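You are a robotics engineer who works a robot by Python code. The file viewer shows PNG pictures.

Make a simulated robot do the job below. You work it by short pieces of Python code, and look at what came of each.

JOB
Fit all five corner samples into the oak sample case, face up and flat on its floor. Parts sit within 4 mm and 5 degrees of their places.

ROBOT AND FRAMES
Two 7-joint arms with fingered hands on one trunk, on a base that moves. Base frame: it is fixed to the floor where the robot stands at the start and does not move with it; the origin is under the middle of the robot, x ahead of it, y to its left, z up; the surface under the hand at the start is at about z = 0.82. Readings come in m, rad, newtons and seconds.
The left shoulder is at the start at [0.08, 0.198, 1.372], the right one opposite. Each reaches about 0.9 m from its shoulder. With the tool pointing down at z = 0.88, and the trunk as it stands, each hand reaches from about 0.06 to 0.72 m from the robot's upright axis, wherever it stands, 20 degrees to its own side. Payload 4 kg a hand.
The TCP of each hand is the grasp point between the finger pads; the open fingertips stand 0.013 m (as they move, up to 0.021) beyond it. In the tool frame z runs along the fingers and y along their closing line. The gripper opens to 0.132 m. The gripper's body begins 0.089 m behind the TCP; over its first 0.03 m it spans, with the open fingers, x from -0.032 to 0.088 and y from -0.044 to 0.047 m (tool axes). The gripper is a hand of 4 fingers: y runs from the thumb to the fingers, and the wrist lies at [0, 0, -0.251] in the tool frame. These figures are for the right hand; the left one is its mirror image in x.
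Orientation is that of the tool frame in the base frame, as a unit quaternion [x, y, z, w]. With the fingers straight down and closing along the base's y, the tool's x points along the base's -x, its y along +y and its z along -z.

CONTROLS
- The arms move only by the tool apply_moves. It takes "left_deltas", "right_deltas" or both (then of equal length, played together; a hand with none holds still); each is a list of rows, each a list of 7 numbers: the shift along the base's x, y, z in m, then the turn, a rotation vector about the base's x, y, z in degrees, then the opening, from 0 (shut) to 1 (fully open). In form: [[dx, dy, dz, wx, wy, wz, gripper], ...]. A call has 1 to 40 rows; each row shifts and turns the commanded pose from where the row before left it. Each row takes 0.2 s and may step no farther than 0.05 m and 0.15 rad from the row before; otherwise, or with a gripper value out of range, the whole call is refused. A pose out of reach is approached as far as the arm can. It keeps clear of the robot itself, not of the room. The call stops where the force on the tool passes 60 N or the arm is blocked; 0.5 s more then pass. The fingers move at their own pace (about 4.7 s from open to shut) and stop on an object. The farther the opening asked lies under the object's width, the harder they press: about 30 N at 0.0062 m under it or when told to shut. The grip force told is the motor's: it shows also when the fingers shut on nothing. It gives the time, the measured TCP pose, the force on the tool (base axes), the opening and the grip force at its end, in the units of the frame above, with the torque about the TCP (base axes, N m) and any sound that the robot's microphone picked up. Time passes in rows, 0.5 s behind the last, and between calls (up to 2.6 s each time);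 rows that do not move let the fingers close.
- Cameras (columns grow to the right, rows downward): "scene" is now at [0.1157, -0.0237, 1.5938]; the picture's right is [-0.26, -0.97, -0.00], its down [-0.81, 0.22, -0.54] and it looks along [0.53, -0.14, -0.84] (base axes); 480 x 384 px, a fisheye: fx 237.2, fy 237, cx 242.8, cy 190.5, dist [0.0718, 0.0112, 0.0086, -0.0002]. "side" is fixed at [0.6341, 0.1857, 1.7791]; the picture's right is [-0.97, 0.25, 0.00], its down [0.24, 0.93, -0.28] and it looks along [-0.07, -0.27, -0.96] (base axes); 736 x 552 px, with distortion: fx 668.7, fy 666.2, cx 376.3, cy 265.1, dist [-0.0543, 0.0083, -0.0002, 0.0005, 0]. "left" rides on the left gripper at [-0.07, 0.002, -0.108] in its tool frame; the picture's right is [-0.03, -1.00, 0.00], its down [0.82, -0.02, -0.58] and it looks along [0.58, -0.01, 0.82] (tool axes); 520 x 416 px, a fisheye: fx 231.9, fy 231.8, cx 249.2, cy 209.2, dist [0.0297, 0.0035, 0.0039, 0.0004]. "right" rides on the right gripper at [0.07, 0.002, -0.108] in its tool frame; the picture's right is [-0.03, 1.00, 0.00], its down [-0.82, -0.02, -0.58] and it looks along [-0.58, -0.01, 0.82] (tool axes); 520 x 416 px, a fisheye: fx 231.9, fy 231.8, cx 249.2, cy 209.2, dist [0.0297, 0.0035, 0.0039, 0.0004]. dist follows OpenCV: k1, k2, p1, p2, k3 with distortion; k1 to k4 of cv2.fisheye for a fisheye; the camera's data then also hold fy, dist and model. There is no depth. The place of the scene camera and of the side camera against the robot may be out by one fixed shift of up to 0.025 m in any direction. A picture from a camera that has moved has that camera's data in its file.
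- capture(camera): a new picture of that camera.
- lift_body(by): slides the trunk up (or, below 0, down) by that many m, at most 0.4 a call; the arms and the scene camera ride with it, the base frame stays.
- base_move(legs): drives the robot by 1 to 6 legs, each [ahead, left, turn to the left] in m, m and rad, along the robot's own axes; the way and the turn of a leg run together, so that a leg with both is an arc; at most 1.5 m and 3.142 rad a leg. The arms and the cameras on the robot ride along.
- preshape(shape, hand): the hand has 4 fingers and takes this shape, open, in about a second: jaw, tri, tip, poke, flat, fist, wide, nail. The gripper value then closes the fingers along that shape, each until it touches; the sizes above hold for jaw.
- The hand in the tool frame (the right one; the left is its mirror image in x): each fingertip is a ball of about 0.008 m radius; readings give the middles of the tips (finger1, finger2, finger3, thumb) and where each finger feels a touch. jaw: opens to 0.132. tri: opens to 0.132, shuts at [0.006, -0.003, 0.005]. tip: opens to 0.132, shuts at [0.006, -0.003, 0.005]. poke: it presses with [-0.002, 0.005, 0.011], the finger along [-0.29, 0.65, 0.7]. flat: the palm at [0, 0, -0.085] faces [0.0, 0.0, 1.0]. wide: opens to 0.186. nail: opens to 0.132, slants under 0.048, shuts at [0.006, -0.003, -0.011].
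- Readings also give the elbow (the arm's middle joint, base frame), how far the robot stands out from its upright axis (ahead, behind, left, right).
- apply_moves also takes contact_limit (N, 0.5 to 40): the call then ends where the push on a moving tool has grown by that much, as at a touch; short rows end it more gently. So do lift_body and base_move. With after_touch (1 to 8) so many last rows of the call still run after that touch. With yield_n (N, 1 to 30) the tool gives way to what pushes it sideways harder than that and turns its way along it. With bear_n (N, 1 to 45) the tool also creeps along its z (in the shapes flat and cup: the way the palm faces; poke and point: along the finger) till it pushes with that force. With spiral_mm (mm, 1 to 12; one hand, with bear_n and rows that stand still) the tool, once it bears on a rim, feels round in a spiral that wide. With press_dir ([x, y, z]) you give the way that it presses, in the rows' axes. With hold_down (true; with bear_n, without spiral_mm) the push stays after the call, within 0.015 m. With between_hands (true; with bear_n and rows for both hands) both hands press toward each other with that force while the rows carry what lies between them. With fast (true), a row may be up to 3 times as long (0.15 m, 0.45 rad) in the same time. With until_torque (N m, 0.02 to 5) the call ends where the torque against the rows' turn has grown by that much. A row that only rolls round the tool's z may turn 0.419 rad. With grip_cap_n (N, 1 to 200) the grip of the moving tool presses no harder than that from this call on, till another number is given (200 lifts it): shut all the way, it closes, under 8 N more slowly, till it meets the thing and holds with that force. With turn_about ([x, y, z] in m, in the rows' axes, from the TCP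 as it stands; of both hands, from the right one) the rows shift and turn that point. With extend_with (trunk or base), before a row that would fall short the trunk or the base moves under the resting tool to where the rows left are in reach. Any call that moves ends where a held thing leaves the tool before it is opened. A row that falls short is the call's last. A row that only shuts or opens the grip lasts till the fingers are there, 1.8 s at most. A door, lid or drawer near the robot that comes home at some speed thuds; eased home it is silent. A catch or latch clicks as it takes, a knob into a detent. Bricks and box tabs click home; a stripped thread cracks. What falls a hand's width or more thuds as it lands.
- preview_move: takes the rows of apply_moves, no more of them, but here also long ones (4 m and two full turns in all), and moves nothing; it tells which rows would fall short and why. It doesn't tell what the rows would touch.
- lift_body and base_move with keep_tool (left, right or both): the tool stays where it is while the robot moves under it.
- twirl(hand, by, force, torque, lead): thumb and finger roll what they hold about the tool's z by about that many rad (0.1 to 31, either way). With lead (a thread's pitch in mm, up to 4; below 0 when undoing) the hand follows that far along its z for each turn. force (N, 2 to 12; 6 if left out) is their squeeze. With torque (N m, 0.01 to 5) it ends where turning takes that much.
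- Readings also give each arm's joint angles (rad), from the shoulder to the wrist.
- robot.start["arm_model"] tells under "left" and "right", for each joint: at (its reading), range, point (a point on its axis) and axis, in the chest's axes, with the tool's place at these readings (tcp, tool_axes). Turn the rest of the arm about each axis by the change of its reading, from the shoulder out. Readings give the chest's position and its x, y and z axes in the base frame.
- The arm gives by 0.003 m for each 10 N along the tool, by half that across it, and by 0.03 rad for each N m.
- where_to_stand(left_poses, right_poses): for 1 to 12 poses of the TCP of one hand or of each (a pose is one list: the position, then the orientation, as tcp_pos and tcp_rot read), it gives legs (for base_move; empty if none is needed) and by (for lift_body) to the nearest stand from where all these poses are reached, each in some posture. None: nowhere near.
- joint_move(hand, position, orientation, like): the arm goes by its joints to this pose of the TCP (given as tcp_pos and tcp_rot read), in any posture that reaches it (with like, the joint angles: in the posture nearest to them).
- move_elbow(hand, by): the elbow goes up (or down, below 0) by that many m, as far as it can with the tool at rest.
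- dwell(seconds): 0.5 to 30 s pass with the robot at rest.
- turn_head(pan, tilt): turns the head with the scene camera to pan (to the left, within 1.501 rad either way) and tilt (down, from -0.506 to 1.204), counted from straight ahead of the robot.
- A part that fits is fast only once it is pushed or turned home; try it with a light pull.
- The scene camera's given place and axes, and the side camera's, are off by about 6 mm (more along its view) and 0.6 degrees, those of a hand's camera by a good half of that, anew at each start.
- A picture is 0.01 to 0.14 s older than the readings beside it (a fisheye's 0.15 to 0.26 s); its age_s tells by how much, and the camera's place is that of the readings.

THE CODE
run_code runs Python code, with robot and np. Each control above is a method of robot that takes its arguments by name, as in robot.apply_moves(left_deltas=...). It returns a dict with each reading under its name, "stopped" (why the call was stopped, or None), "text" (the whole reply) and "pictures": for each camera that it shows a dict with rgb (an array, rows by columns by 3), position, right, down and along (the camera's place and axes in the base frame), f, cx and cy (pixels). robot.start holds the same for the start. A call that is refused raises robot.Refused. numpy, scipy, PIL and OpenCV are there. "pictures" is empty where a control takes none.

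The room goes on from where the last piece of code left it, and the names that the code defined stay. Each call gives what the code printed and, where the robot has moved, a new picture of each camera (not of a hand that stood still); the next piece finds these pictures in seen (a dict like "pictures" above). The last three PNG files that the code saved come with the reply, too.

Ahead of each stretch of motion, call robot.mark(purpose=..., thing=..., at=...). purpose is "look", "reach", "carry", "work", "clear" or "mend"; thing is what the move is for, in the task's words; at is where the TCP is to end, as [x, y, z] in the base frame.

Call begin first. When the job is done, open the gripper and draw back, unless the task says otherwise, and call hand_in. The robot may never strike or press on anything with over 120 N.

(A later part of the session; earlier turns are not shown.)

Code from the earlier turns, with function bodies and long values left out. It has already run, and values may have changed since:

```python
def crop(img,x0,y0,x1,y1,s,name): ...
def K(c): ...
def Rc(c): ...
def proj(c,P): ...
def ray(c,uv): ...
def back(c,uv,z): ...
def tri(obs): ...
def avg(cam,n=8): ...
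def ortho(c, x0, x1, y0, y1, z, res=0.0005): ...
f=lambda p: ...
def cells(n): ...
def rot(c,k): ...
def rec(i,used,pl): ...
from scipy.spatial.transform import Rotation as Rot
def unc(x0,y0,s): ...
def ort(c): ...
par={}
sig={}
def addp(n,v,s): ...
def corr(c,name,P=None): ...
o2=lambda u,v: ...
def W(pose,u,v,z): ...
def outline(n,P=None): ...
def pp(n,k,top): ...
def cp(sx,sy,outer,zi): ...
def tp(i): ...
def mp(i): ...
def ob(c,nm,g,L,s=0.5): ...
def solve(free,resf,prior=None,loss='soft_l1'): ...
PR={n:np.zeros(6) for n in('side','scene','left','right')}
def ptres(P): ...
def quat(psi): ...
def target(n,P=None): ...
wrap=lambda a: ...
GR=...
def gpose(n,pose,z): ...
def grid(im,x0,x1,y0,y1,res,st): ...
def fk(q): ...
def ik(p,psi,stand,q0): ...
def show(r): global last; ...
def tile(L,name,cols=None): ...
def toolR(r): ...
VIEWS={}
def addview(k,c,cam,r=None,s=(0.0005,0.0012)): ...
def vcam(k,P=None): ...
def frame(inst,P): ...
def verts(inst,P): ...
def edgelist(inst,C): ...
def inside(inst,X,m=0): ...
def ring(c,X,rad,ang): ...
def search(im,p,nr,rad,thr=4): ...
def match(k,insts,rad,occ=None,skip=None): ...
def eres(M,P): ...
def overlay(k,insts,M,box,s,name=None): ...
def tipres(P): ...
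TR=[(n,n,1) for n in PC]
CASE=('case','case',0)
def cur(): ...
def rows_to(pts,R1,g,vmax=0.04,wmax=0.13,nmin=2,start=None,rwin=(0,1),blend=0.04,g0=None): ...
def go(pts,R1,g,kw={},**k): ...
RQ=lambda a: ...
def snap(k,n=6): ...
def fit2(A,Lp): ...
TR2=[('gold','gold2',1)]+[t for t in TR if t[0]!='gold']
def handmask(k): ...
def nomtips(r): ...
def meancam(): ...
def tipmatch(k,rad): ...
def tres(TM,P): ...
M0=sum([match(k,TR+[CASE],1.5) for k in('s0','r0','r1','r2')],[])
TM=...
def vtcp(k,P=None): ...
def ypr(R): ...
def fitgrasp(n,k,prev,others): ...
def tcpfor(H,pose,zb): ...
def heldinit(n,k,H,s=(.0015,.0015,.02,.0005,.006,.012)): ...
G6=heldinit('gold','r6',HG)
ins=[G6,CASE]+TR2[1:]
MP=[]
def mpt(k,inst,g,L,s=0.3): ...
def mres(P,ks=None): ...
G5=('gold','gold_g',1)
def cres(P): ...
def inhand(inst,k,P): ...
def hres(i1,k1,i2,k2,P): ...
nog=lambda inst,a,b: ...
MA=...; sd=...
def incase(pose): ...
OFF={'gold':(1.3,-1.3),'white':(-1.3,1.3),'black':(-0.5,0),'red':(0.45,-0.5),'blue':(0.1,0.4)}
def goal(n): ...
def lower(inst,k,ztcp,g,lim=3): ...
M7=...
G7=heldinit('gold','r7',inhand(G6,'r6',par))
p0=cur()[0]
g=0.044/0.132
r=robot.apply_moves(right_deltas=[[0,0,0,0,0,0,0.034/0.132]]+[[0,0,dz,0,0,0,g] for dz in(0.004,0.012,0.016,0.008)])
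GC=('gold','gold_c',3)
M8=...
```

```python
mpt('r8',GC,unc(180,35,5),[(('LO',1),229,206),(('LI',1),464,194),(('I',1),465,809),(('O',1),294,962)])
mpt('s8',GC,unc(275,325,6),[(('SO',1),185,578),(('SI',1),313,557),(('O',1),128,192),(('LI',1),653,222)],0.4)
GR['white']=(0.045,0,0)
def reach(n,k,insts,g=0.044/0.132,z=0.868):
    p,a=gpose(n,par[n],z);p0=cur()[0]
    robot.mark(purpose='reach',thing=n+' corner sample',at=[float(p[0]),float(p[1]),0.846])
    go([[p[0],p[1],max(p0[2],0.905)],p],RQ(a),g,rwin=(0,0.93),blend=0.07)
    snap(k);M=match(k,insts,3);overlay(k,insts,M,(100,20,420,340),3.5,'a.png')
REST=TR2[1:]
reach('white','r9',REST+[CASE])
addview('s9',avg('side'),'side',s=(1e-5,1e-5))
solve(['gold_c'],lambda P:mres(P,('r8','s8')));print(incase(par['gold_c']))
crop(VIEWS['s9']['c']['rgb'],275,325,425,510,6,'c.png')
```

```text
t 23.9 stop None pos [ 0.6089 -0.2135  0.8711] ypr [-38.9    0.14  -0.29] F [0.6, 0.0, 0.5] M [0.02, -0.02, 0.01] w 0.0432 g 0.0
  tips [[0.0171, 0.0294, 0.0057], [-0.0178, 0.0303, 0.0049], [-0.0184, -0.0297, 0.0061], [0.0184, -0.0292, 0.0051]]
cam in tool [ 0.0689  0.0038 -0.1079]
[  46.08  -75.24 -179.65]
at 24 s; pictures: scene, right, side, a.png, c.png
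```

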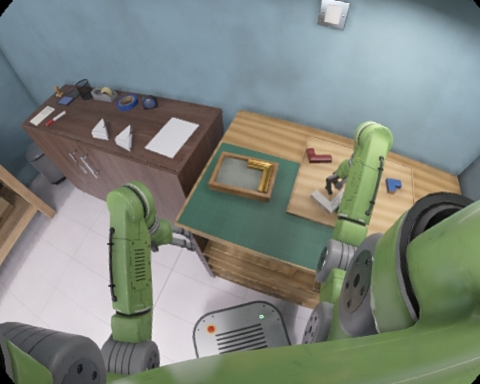

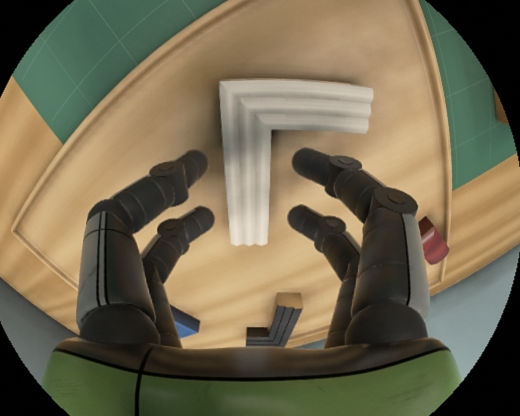

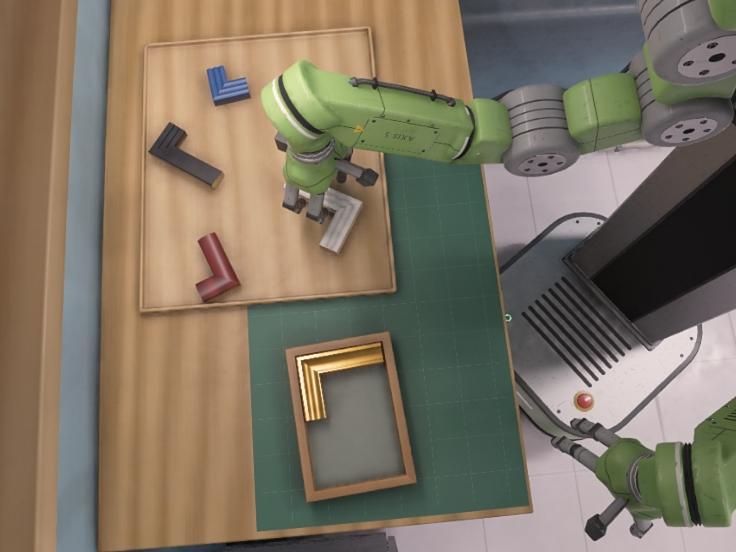

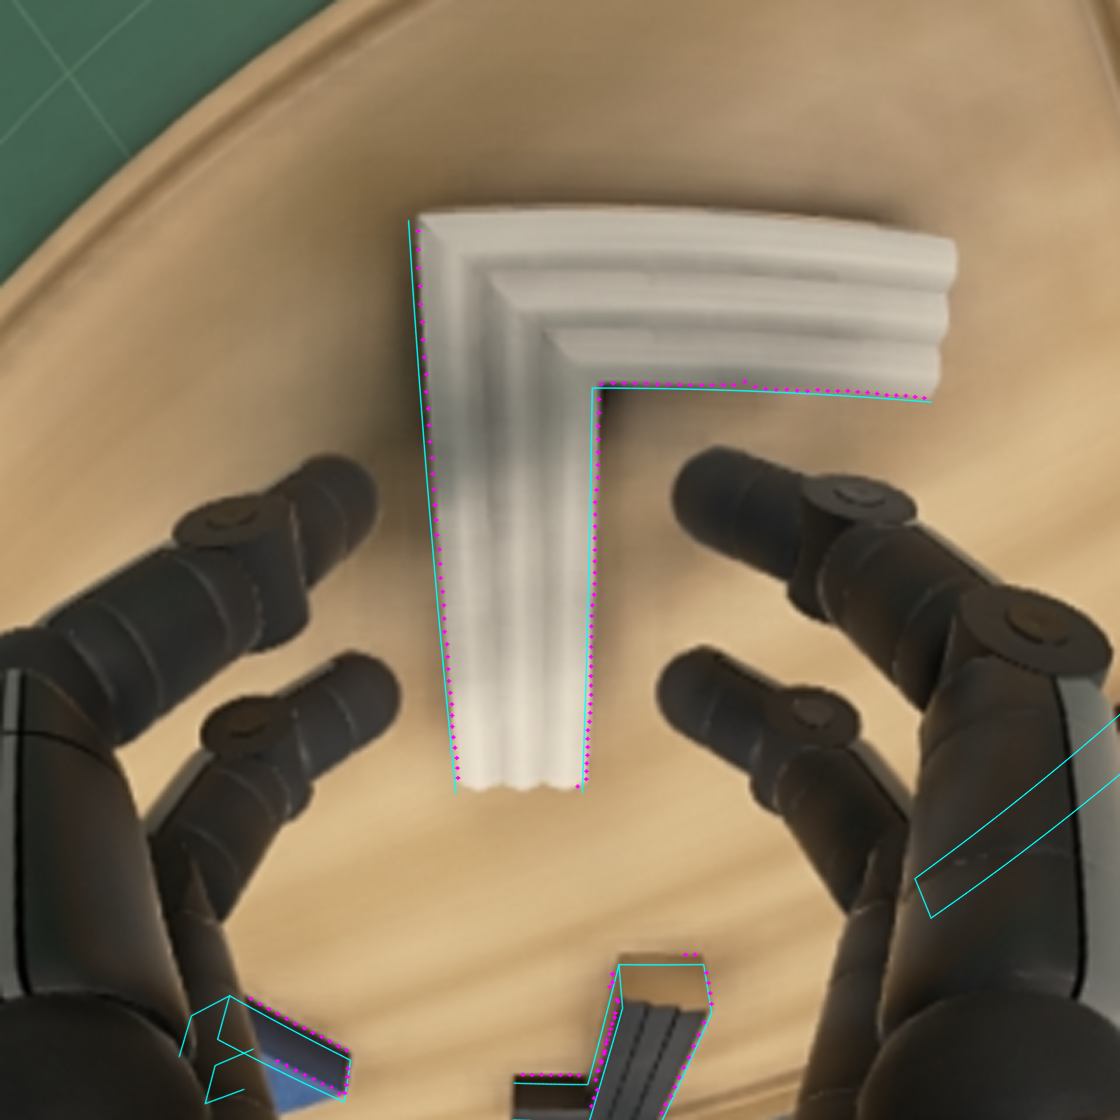

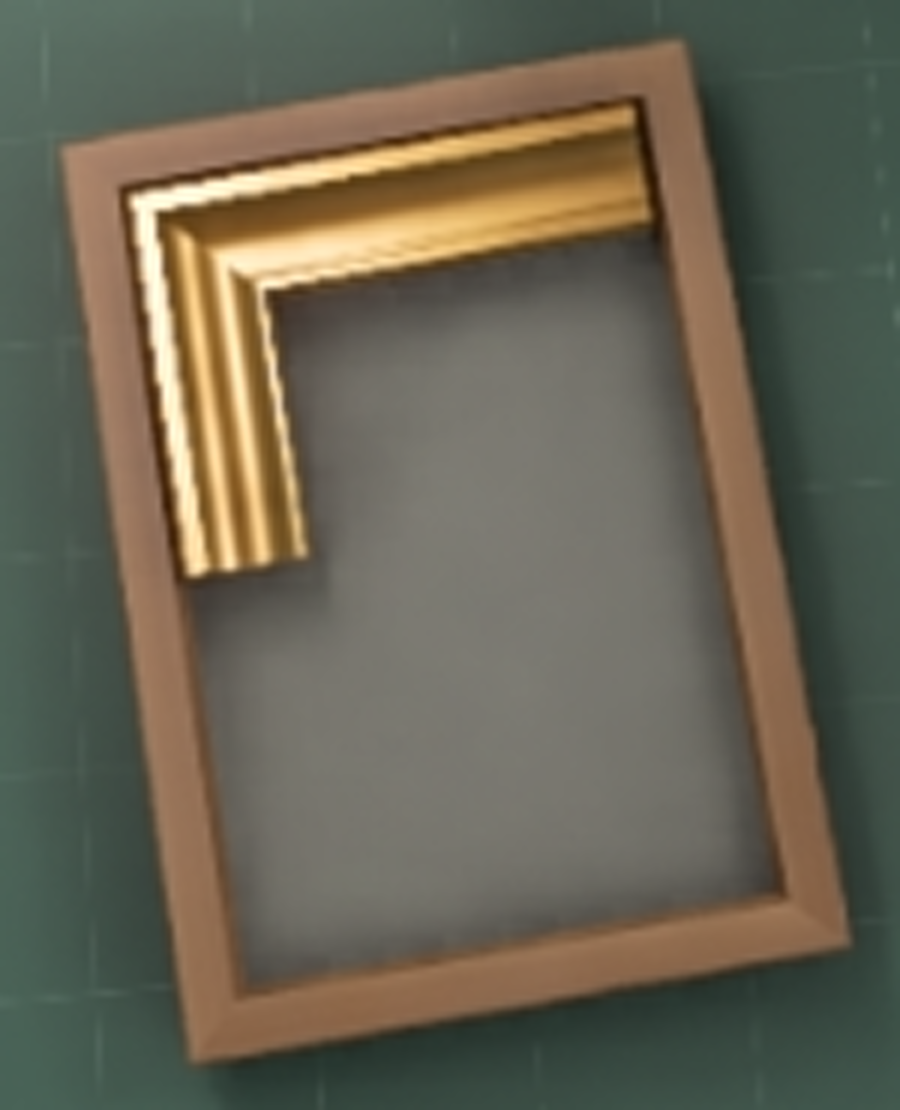

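```python
old=VIEWS['r9']['c'];snap('r9');print(old['position'],VIEWS['r9']['c']['position'],np.abs(old['rgb'].astype(float)-VIEWS['r9']['c']['rgb']).max())
def fitview(k,insts,occ=None,skip=None,rads=(4,2,1.5),free=[]):
    for rad in rads:
        M=match(k,insts,rad,occ=occ,skip=skip);solve(['v_'+k]+free,lambda P:eres(M,P),PR)
    print(k,'tcp',vtcp(k)[0],ypr(vtcp(k)[1]),'dv',par['v_'+k]);return M
M9=fitview('r9',REST);overlay('r9',REST,M9,(100,20,460,340),3.5,'a.png');print(gpose('white',par['white'],0.868))
```

```text
cam in tool [ 0.0689  0.0038 -0.1079]
[ 0.5582 -0.167   0.9791] [ 0.5582 -0.167   0.9791] 4.0
r9 tcp [ 0.6102 -0.2138  0.872 ] [-38.75  -0.51  -0.05] dv [-0.0018  0.     -0.001  -0.0102  0.0059  0.0006]
(array([ 0.6095, -0.216 ,  0.868 ]), np.float64(-0.6808822399398622))
at 24 s; pictures: a.png
```

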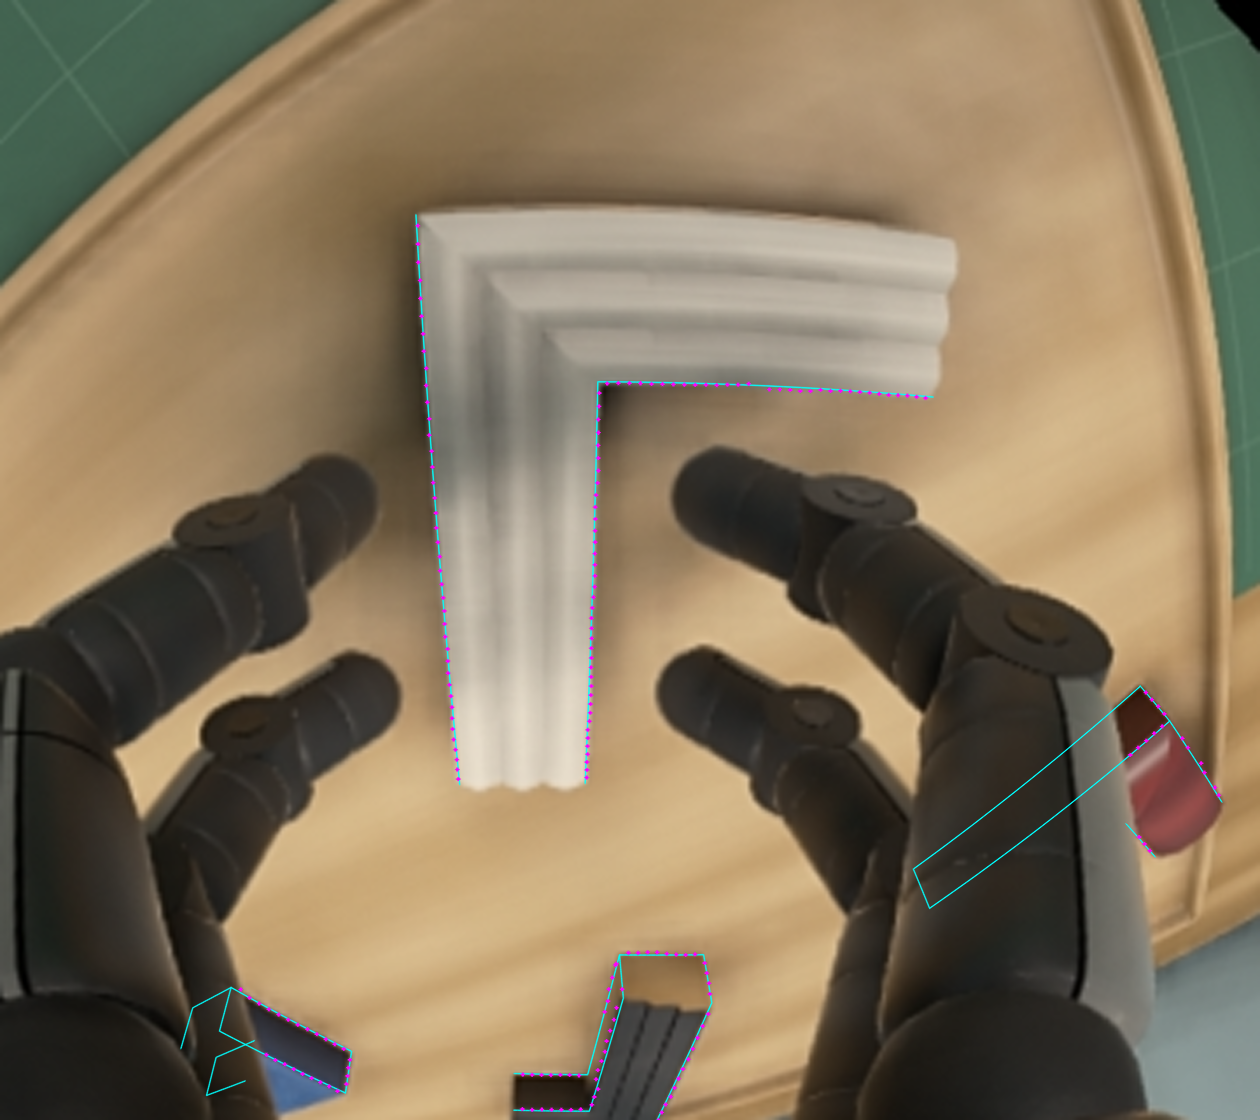

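```python
print(robot.preview_move(right_deltas=[[0,0,0,0,0,0,0.33]])['text'])
e8=vtcp('r8')[0]-VIEWS['r8']['r']['right_tcp_pos'];print(e8)
p,a=gpose('white',par['white'],0.868);s=(p+e8,RQ(a))
p,a=gpose('white',par['white'],0.8472)
go([p],RQ(a),0.044/0.132,vmax=0.007,start=s)
snap('r10');M10=fitview('r10',REST);print(p,np.degrees(a));overlay('r10',REST,M10,(100,20,460,340),3,'a.png');
```

```text
every row is in reach
right fingertips at the last pose, as now bent (base frame): [[0.614, -0.181, 0.863], [0.643, -0.203, 0.864], [0.605, -0.249, 0.863], [0.577, -0.227, 0.864]]
[ 0.0007  0.0004 -0.0004]
t 25.3 stop None pos [ 0.61   -0.2152  0.8479] ypr [-38.9    0.14  -0.29] F [-0.4, -0.2, -0.5] M [0.0, 0.02, 0.0] w 0.0432 g 0.1
  tips [[0.0171, 0.0294, 0.0057], [-0.0178, 0.0303, 0.0049], [-0.0184, -0.0297, 0.0061], [0.0184, -0.0292, 0.0051]]
cam in tool [ 0.0708  0.0034 -0.1086]
r10 tcp [ 0.6087 -0.2144  0.8479] [-38.88  -0.23  -0.13] dv [-0.0019 -0.001   0.     -0.0048  0.002   0.0014]
[ 0.6095 -0.216   0.8472] -39.01167869396796
at 25 s; pictures: scene, right, side, a.png
```

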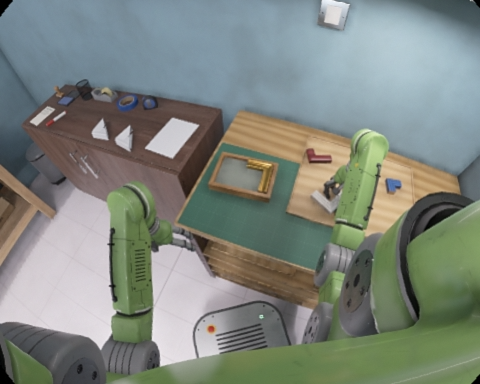

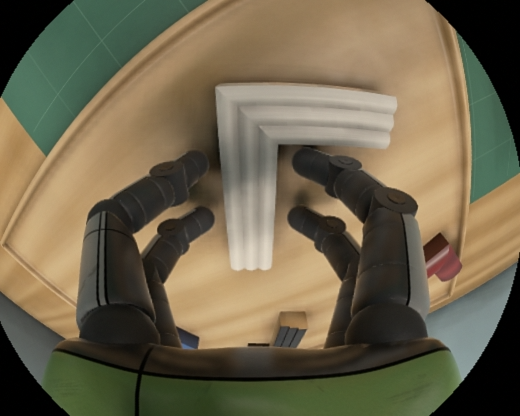

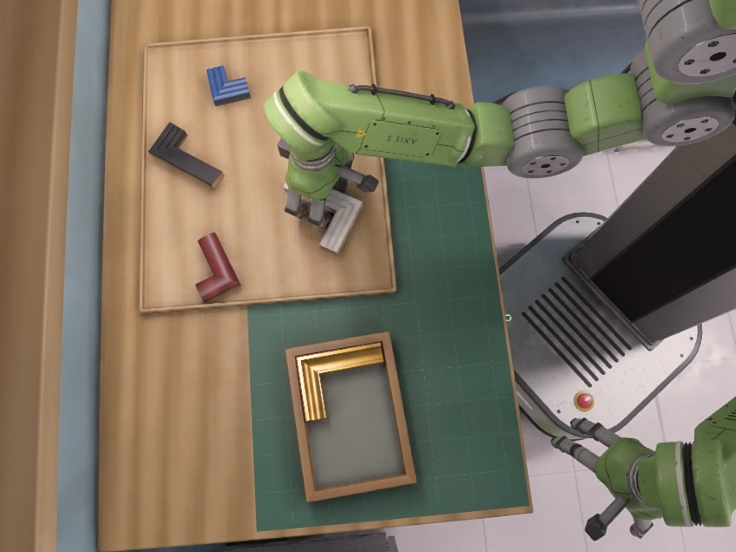

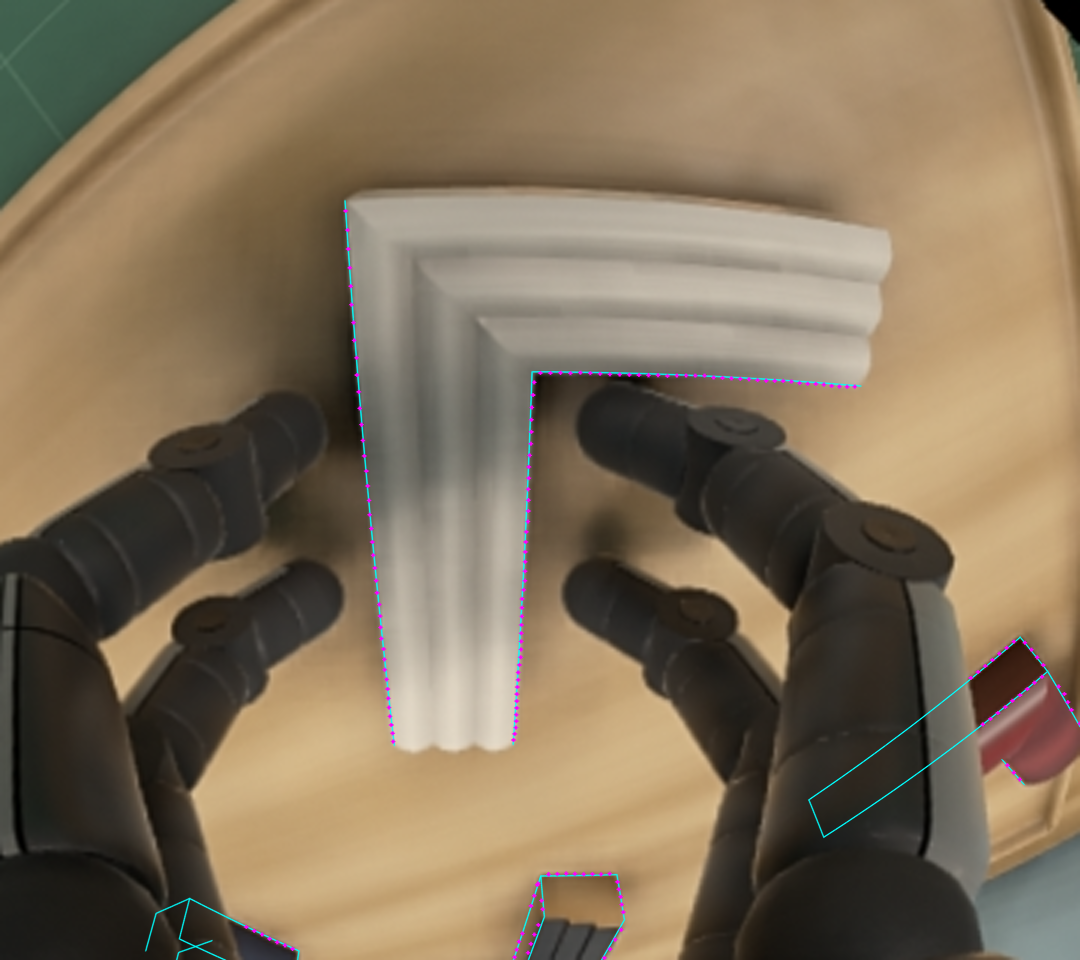

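```python
def snap(k,n=6): addview(k,avg('right',n),'right',last,s=(0.0008,0.003))
for k,v in VIEWS.items():
    if v['cam']=='right': sig['v_'+k][:]=[.0008]*3+[.003]*3
sig['v_r9'][:]=[.002]*3+[.008]*3
gs=0.018/0.132
r=robot.apply_moves(right_deltas=[[0.0004,-0.0008,-0.0006,0,0,0,gs],[0,0,0,0,0,0,gs]],grip_cap_n=12);show(r);print(r.get('right_touch'))
snap('r11');REST=[t for t in REST if t[0]!='white']
HW,M11=fitgrasp('white','r11','white',REST)
p,R=tcpfor(HW,goal('white'),0.866);print(p,ypr(R));p0=vtcp('r11')[0]
rows=rows_to([[p0[0],p0[1],0.91],[p[0],p[1],0.91],p],R,gs,rwin=(0.06,0.92),start=vtcp('r11'))
print(robot.preview_move(right_deltas=rows)['text'])
```

```text
t 26.2 stop None pos [ 0.6101 -0.2167  0.8467] ypr [-38.9    0.14  -0.29] F [0.0, 0.1, 1.1] M [0.06, 0.0, -0.01] w 0.0262 g 12.6
  tips [[0.0183, 0.0197, 0.0043], [-0.0184, 0.0203, 0.0048], [-0.0183, -0.0202, 0.0059], [0.0183, -0.0196, 0.0053]]
[[0.0174, 0.0149, 0.0047], [-0.0177, 0.0151, 0.0048], [-0.0183, -0.014, 0.0047], [0.0181, -0.0145, 0.0049]]
tcp [ 0.6111 -0.2161  0.8471] [-38.84  -0.11  -0.18] piece [ 0.5767 -0.1874 -0.6822] in hand [0.0447 0.0009 0.0199] [-0.2466  0.1069  0.1769]
[0.6021 0.1476 0.886 ] [-94.09  -0.11  -0.18]
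every row is in reach
right fingertips at the last pose, as now bent (base frame): [[0.621, 0.165, 0.881], [0.619, 0.129, 0.881], [0.579, 0.132, 0.882], [0.582, 0.167, 0.882]]
at 26 s; pictures: scene, right, side, b.png
```

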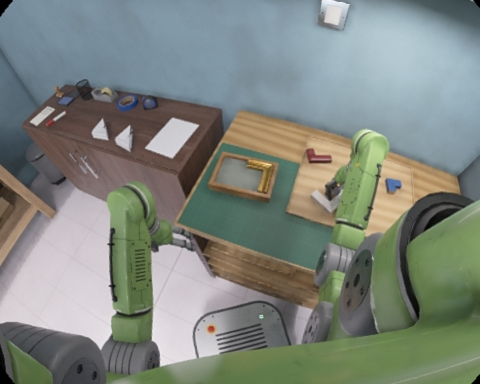

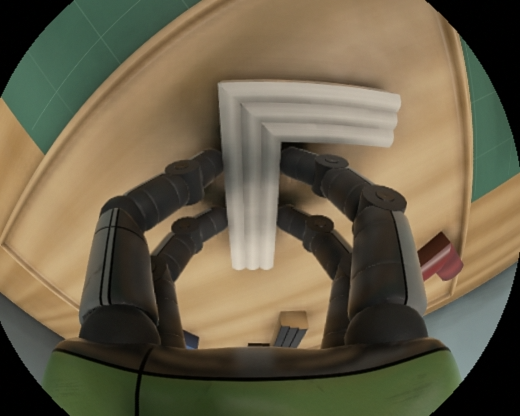

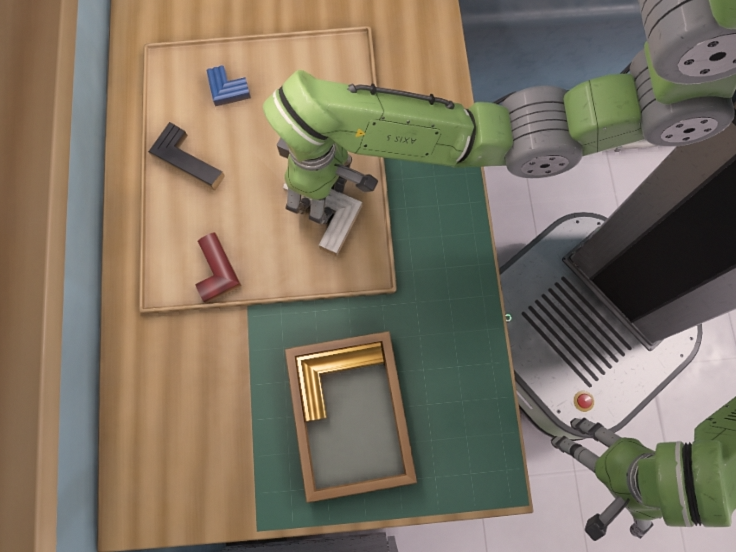

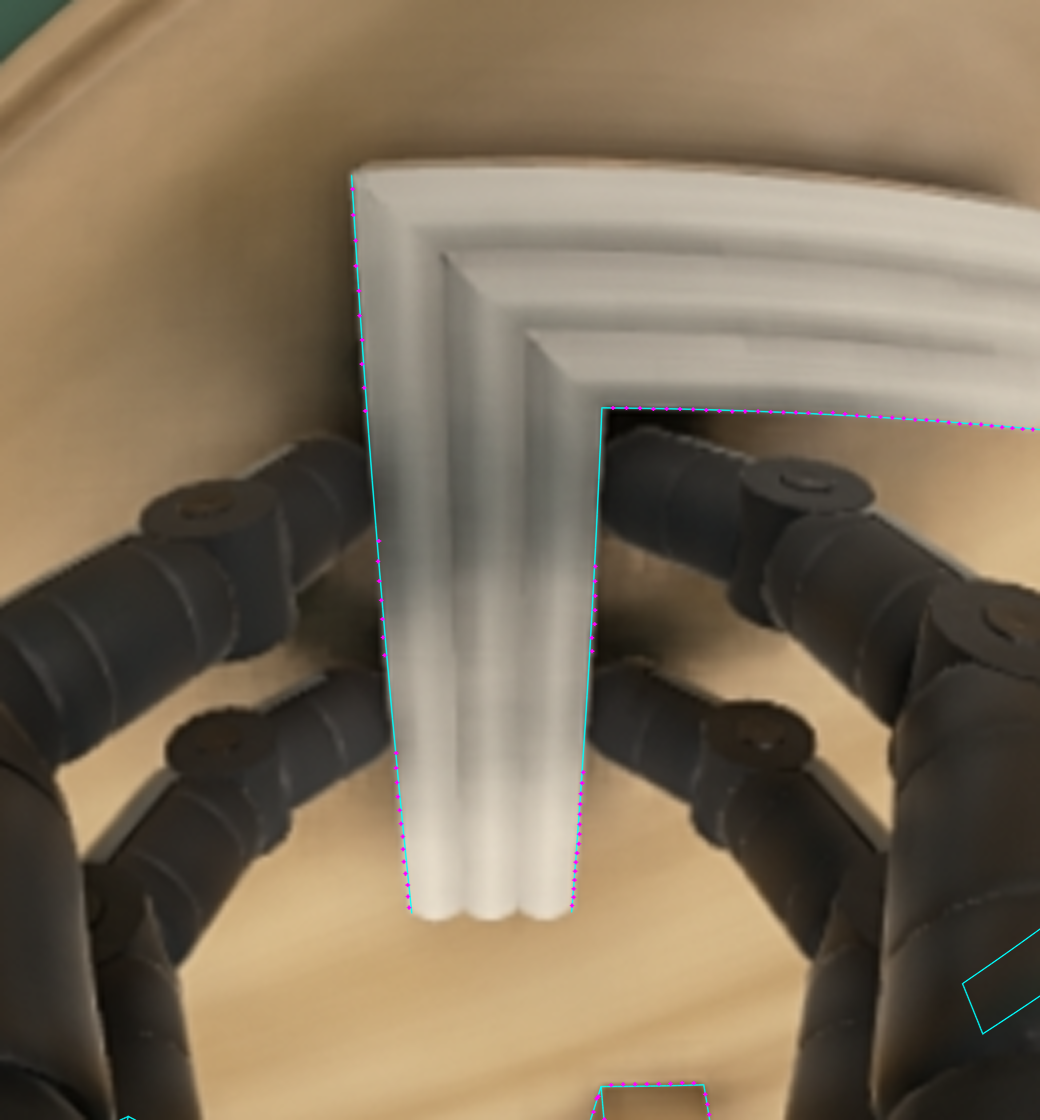

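```python
robot.mark(purpose='carry',thing='white corner sample',at=[float(p[0]),float(p[1]),0.867])
def soft(rows):
    a=np.array(rows[-1]);return rows[:-1]+[list(map(float,np.r_[a[:6]*f,a[6]])) for f in(0.75,0.25)]
r=robot.apply_moves(right_deltas=soft(rows));show(r);print(r['right_joint angles'])
snap('r12');addview('s12',avg('side'),'side',s=(1e-5,1e-5))
def fitheld(n,k,H,fixed,extra=[]):
    I=heldinit(n,k,H)
    fitview(k,[CASE]+extra,occ=[CASE,I]+fixed+extra,rads=(4,2))
    I=heldinit(n,k,H,s=(.003,.003,.03,.002,.03,.03));u,v,_=GR[n];c0=H[0]+H[1].apply([u,v,0.015])
    def hr(P):
        b=inhand(I,k,P);return np.r_[(b[2]-c0)/[.001,.001,.0003],(b[1]*H[1].inv()).as_rotvec()/[0.01,0.004,0.01]]
    for rad in(2.5,1.5):
        M=match(k,[CASE,I]+fixed+extra,rad,skip=nog);sd,_=solve(['v_'+k,I[1]],lambda P:np.r_[eres(M,P),hr(P)],PR)
    print('tcp',vtcp(k)[0],ypr(vtcp(k)[1]),'piece',incase(par[I[1]]),'z,tilt',par[I[1]][3:],'goal',incase(goal(n)))
    overlay(k,[CASE,I]+fixed,M,(110,20,430,320),4.5,'a.png');return I,M
W12,M12=fitheld('white','r12',HW,[GC])
overlay('s12',[CASE,GC,W12],[],(275,325,435,510),6,'c.png');
```

```text
t 29.5 stop None pos [0.5998 0.1492 0.8883] ypr [-93.97  -0.17  -0.16] F [0.2, 0.1, 0.2] M [-0.04, 0.0, 0.03] w 0.0257 g 11.9
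  tips [[0.018, 0.0201, 0.0047], [-0.0184, 0.0203, 0.0048], [-0.0183, -0.0202, 0.0059], [0.0183, -0.0196, 0.0053]]
[-0.206, 0.173, 0.815, 1.056, 1.892, 2.81, 2.623]
r12 tcp [0.5996 0.1496 0.89  ] [-93.92  -0.7    0.02] dv [ 0.0002  0.0003 -0.0014 -0.0081  0.0024  0.0029]
tcp [0.5995 0.1496 0.8896] [-94.02  -0.54   0.1 ] piece [-49.56  78.74 -89.94] z,tilt [ 0.8704 -0.0097  0.0045] goal [-46.65  76.88 -90.  ]
at 30 s; pictures: scene, right, side, a.png, c.png
```

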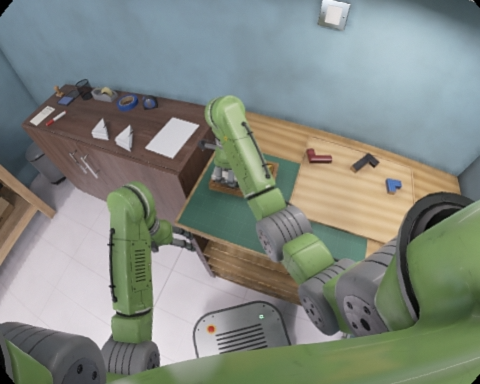

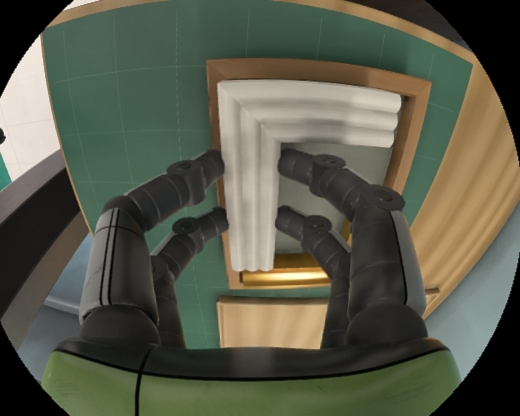

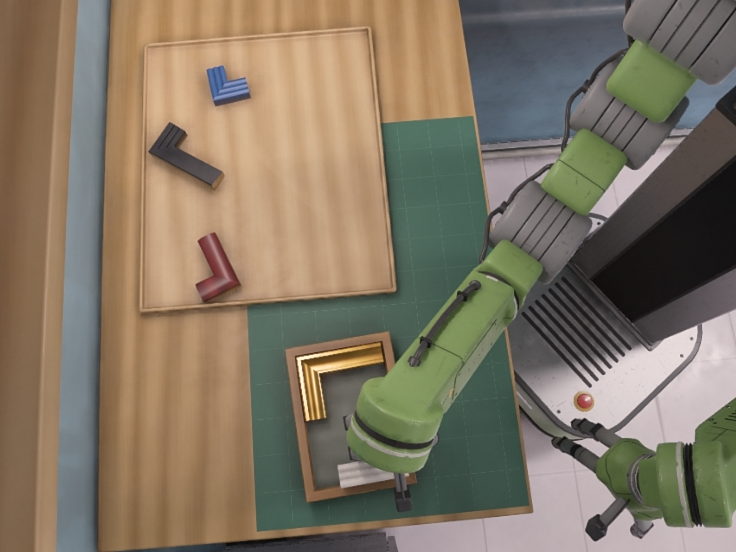

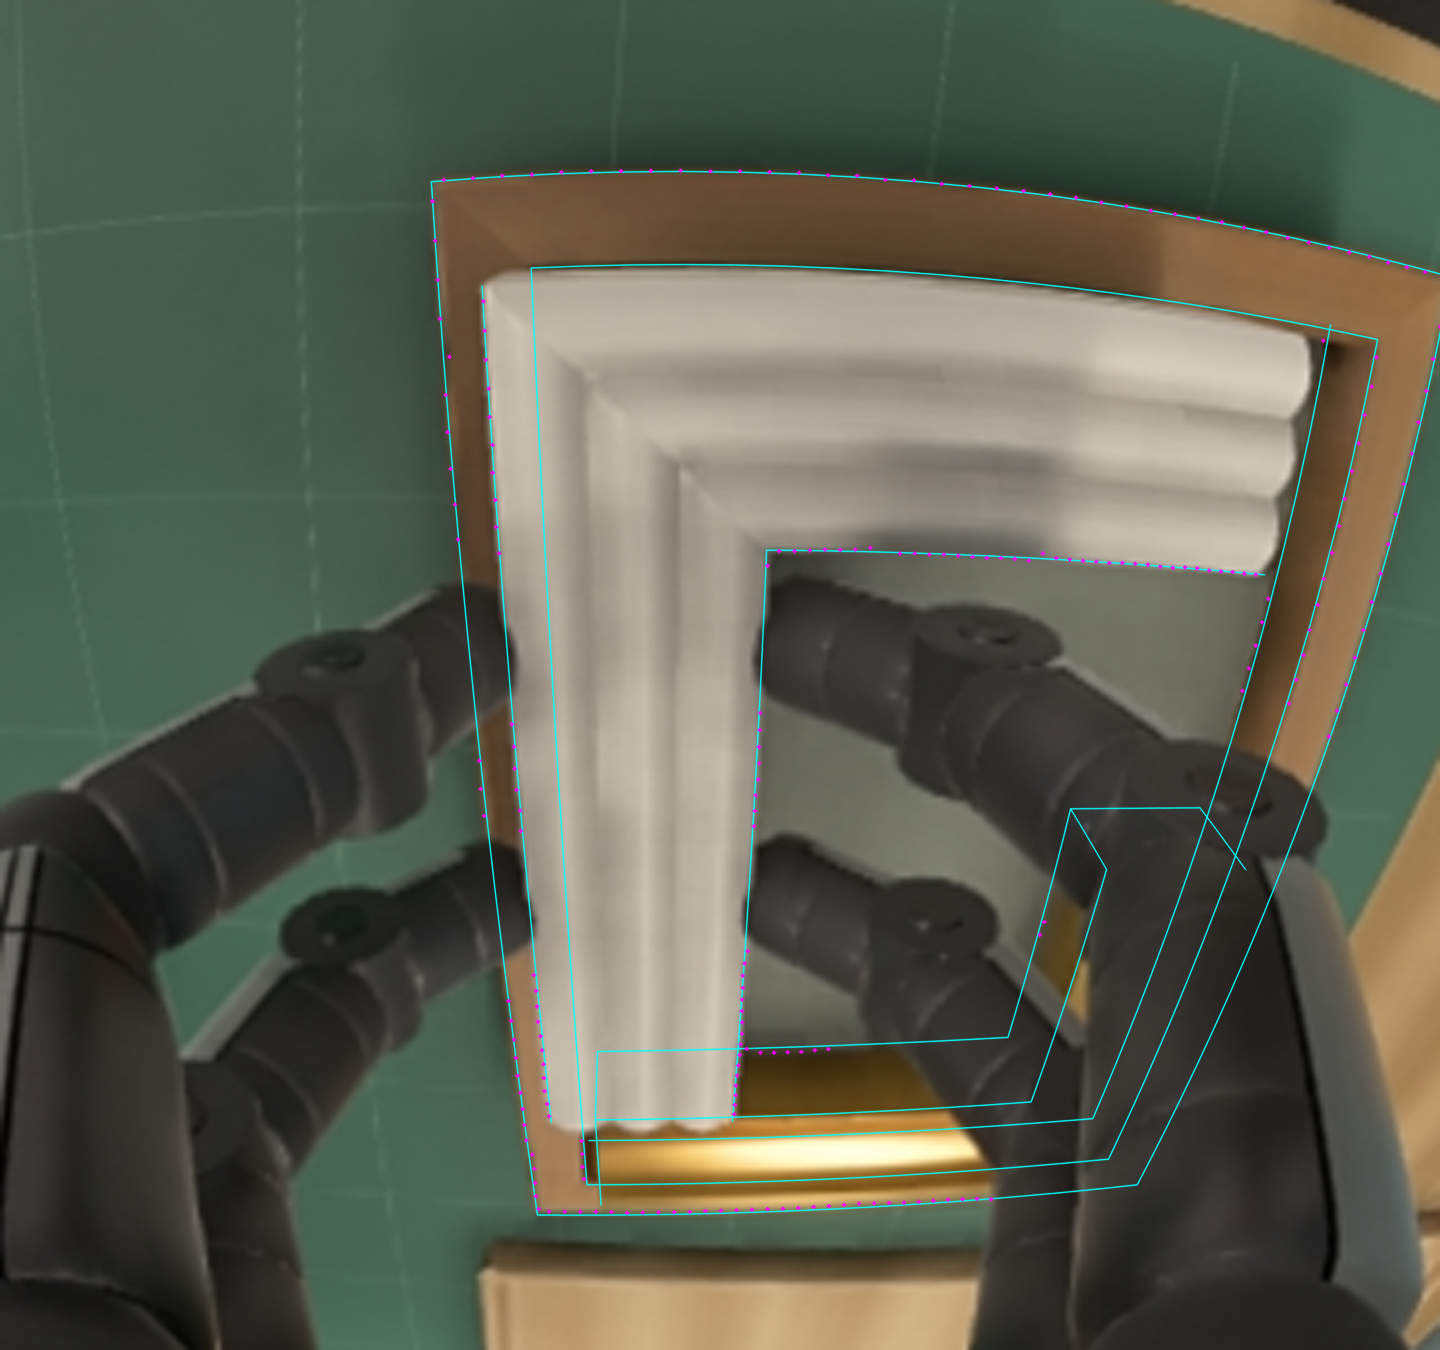

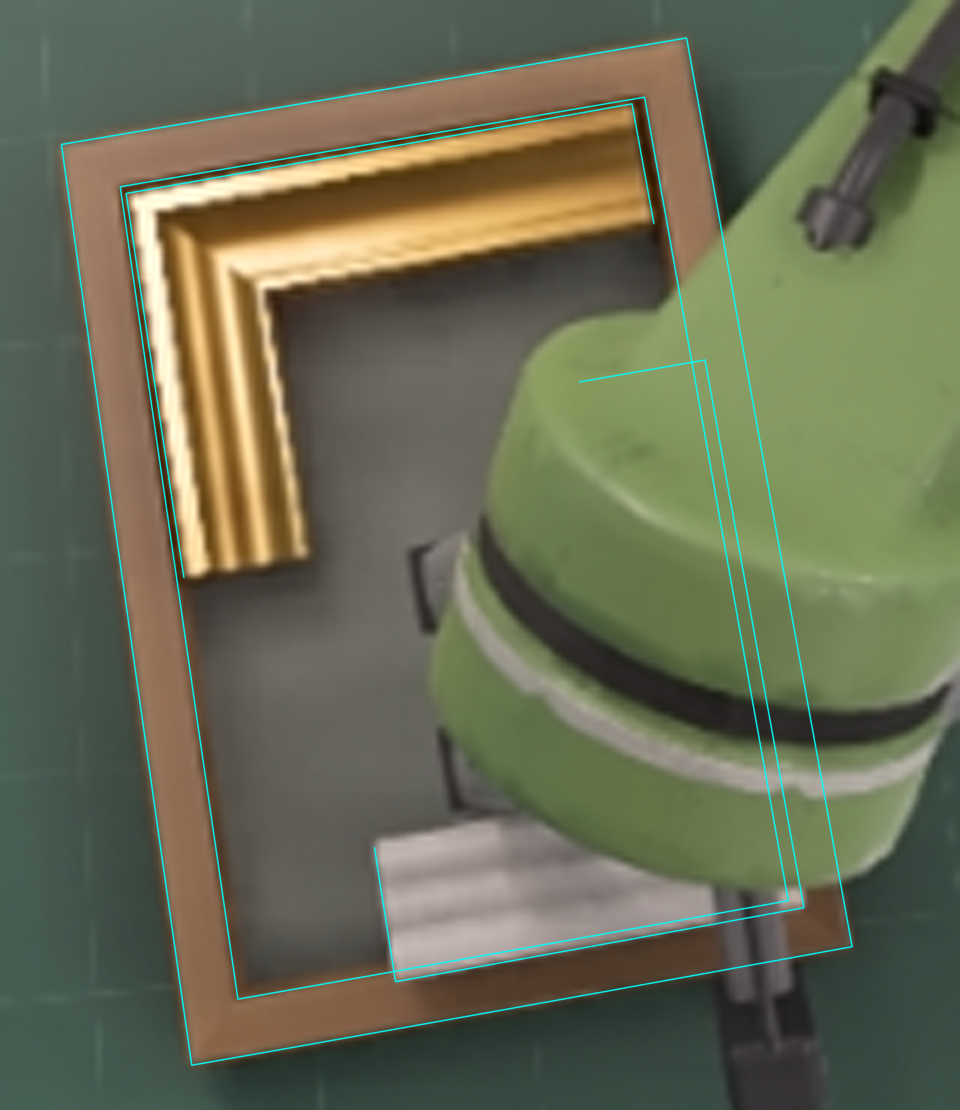

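```python
import re,json
print(last.get('right_touch'),inhand(W12,'r12',par)[0],inhand(W12,'r12',par)[2])
def cmdpos():
    t=robot.preview_move(right_deltas=[[0,0,0,0,0,0,0.2]])['text'];a=np.array(json.loads(re.search(r'(\[\[.*\]\])',t).group(1)))
    return a.mean(0)-toolR(last)@np.mean(last['right_fingertips'],0)
c0=cmdpos();print(c0)
H=inhand(W12,'r12',par);R=RQ(np.radians(-94.08));g0=goal('white');p=np.array([g0[0],g0[1],0.8565])-R.apply(H[0]);print(p)
d=p-c0
r=robot.apply_moves(right_deltas=[[d[0]*a,d[1]*a,d[2]*b,0,0,0,gs] for a,b in((.5,.25),(.5,.4),(0,.27),(0,.08))]);show(r)
snap('r13');W13,M13=fitheld('white','r13',H,[GC]);print(inhand(W13,'r13',par)[2])
```

```text
[[0.0175, 0.0146, 0.0039], [-0.0181, 0.0145, 0.0048], [-0.0183, -0.0149, 0.0045], [0.0176, -0.0145, 0.005]] [0.0449 0.0007 0.0188] [-0.0001  0.0004  0.0038]
[0.6001 0.1484 0.8869]
[0.6022 0.1473 0.8753]
t 30.6 stop None pos [0.6019 0.1475 0.8757] ypr [-93.89  -0.25  -0.23] F [0.7, 0.7, -0.1] M [-0.02, 0.01, 0.01] w 0.0257 g 11.9
  tips [[0.018, 0.0201, 0.0047], [-0.0184, 0.0203, 0.0048], [-0.0183, -0.0202, 0.0059], [0.0183, -0.0196, 0.0053]]
r13 tcp [0.6026 0.1482 0.8753] [-93.89  -0.25  -0.06] dv [-0.0004  0.0019  0.0005 -0.0002  0.0029  0.    ]
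tcp [0.6026 0.1482 0.875 ] [-93.89  -0.14   0.01] piece [-46.43  77.99 -89.86] z,tilt [ 0.8566 -0.0043  0.0012] goal [-46.65  76.88 -90.  ]
[0.0002 0.0004 0.0033]
at 31 s; pictures: scene, right, side, a.png
```

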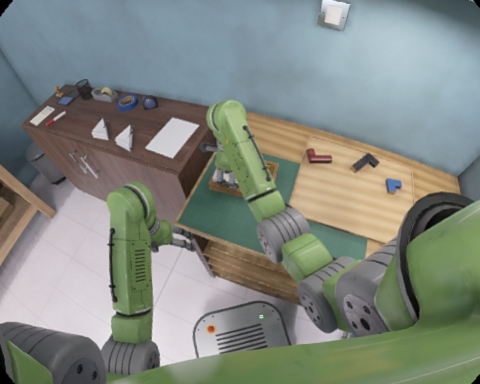

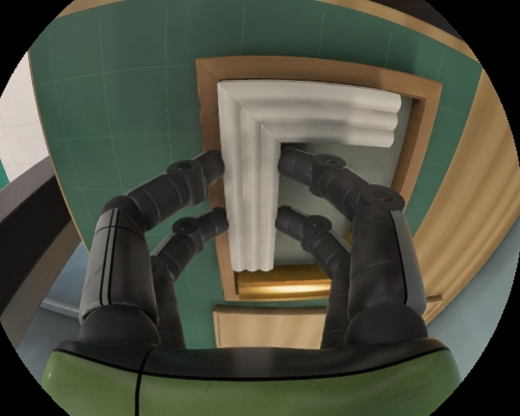

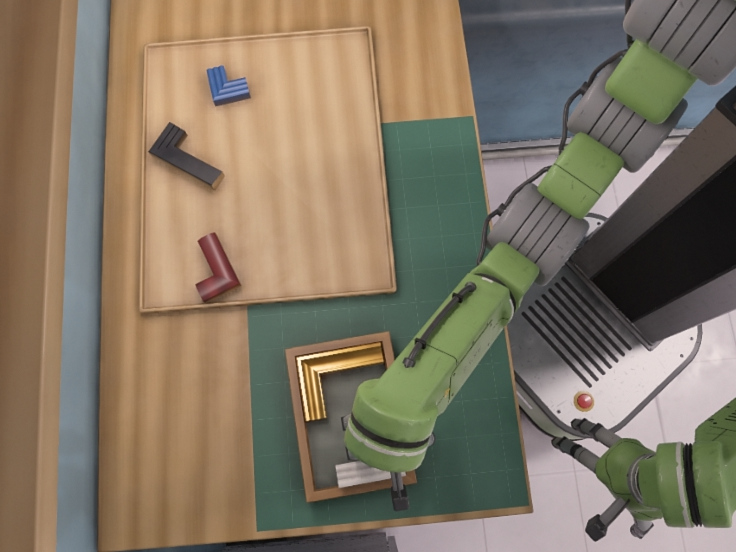

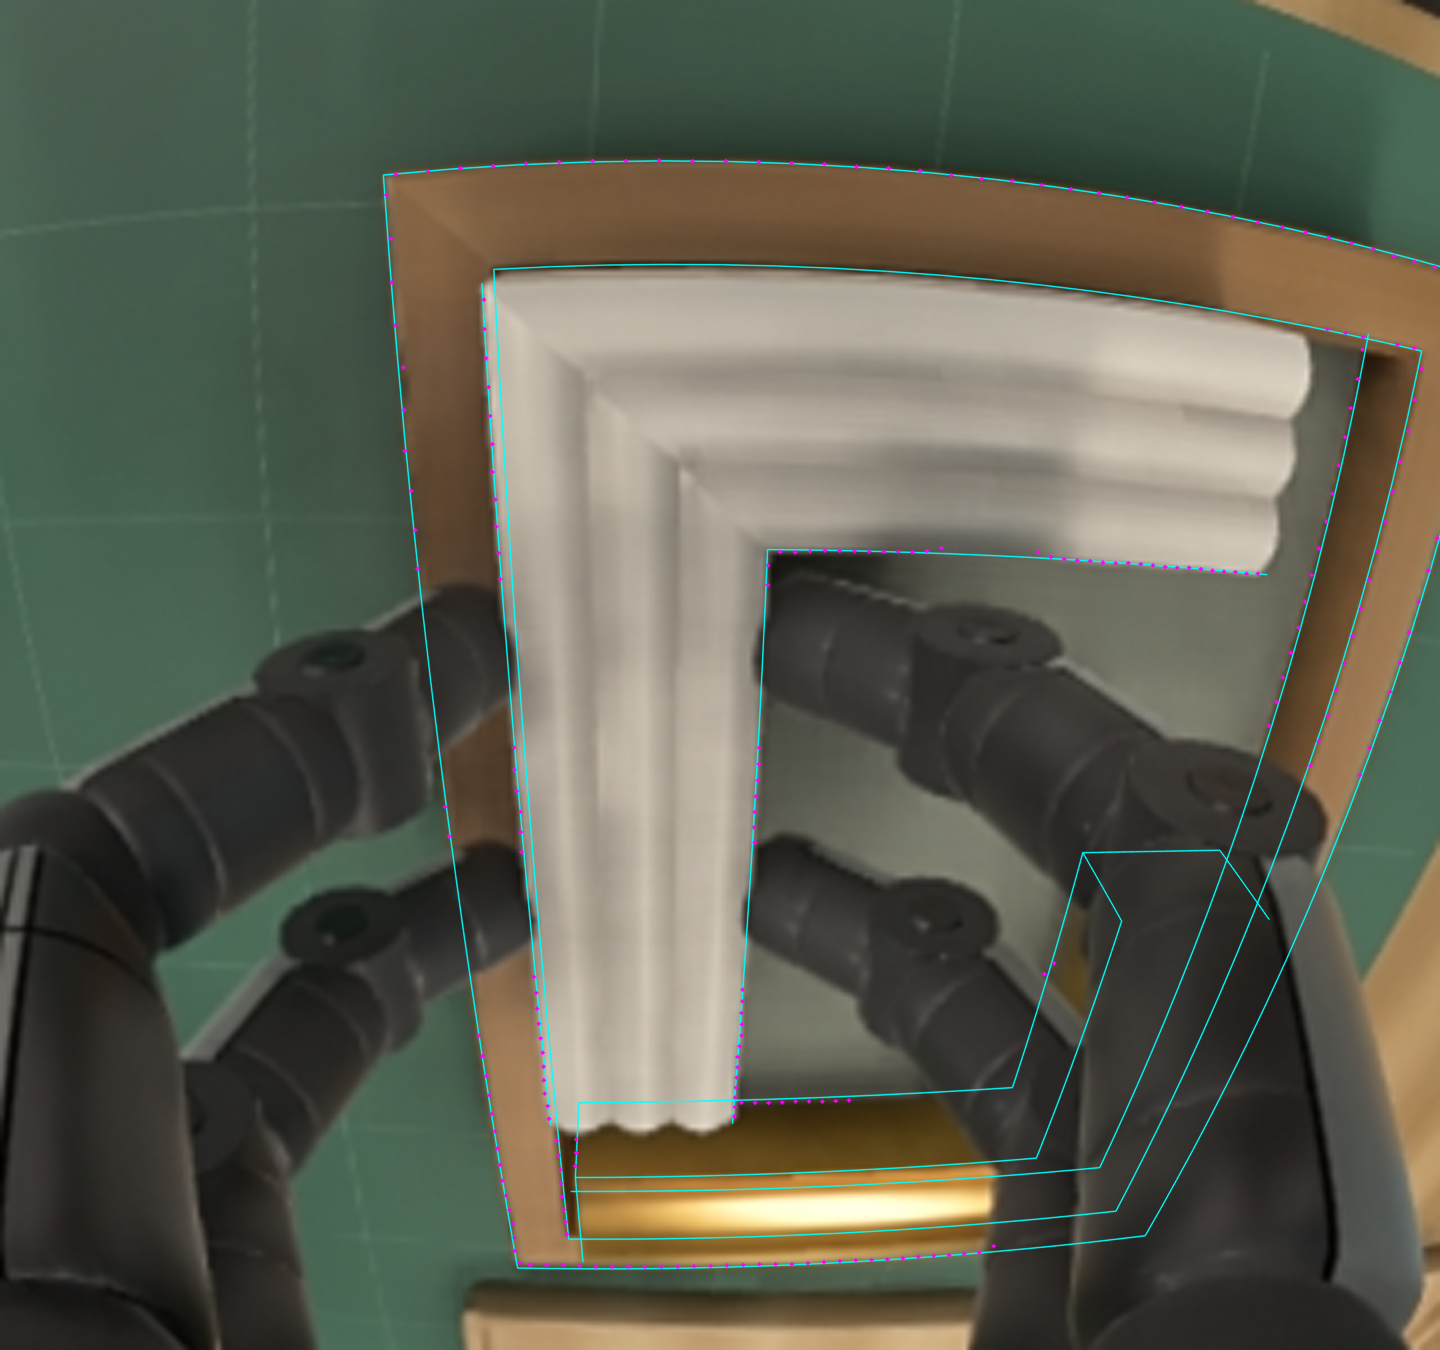

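```python
def cd(x,y): return W([0,0,par['case'][2]],x/1e3,y/1e3,0)[:2]
rows=[[*cd(x,y),-z/1e3,0,0,0,gs] for x,y,z in((0,-0.9,1),(0,0,2),(0,0,2),(-0.3,0,1.5),(-0.4,0,1),(-0.3,0,0.7),(0,0,0.5))]
r=robot.apply_moves(right_deltas=rows,contact_limit=2);show(r)
snap('r14');W14,M14=fitheld('white','r14',H,[GC])
```

```text
t 32.0 stop stopped in row 5 (right hand): the force on the tool changed by as much as was asked; the commanded pose now lies on the row's line, as far along as the tool got pos [0.6019 0.1464 0.8718] ypr [-93.97  -0.17  -0.16] F [0.4, -0.7, 0.0] M [-0.01, -0.01, -0.03] w 0.0256 g 11.8
  tips [[0.018, 0.0201, 0.0047], [-0.0184, 0.0203, 0.0048], [-0.0183, -0.0202, 0.0059], [0.0183, -0.0196, 0.0053]]
r14 tcp [0.6022 0.1479 0.8702] [-94.    -0.3    0.22] dv [-0.0002 -0.0005  0.0004 -0.0021  0.0058  0.0045]
tcp [0.6023 0.1479 0.87  ] [-94.05  -0.12   0.12] piece [-46.46  77.25 -90.13] z,tilt [ 0.8516 -0.0032  0.0026] goal [-46.65  76.88 -90.  ]
at 32 s; pictures: scene, right, side, a.png
```

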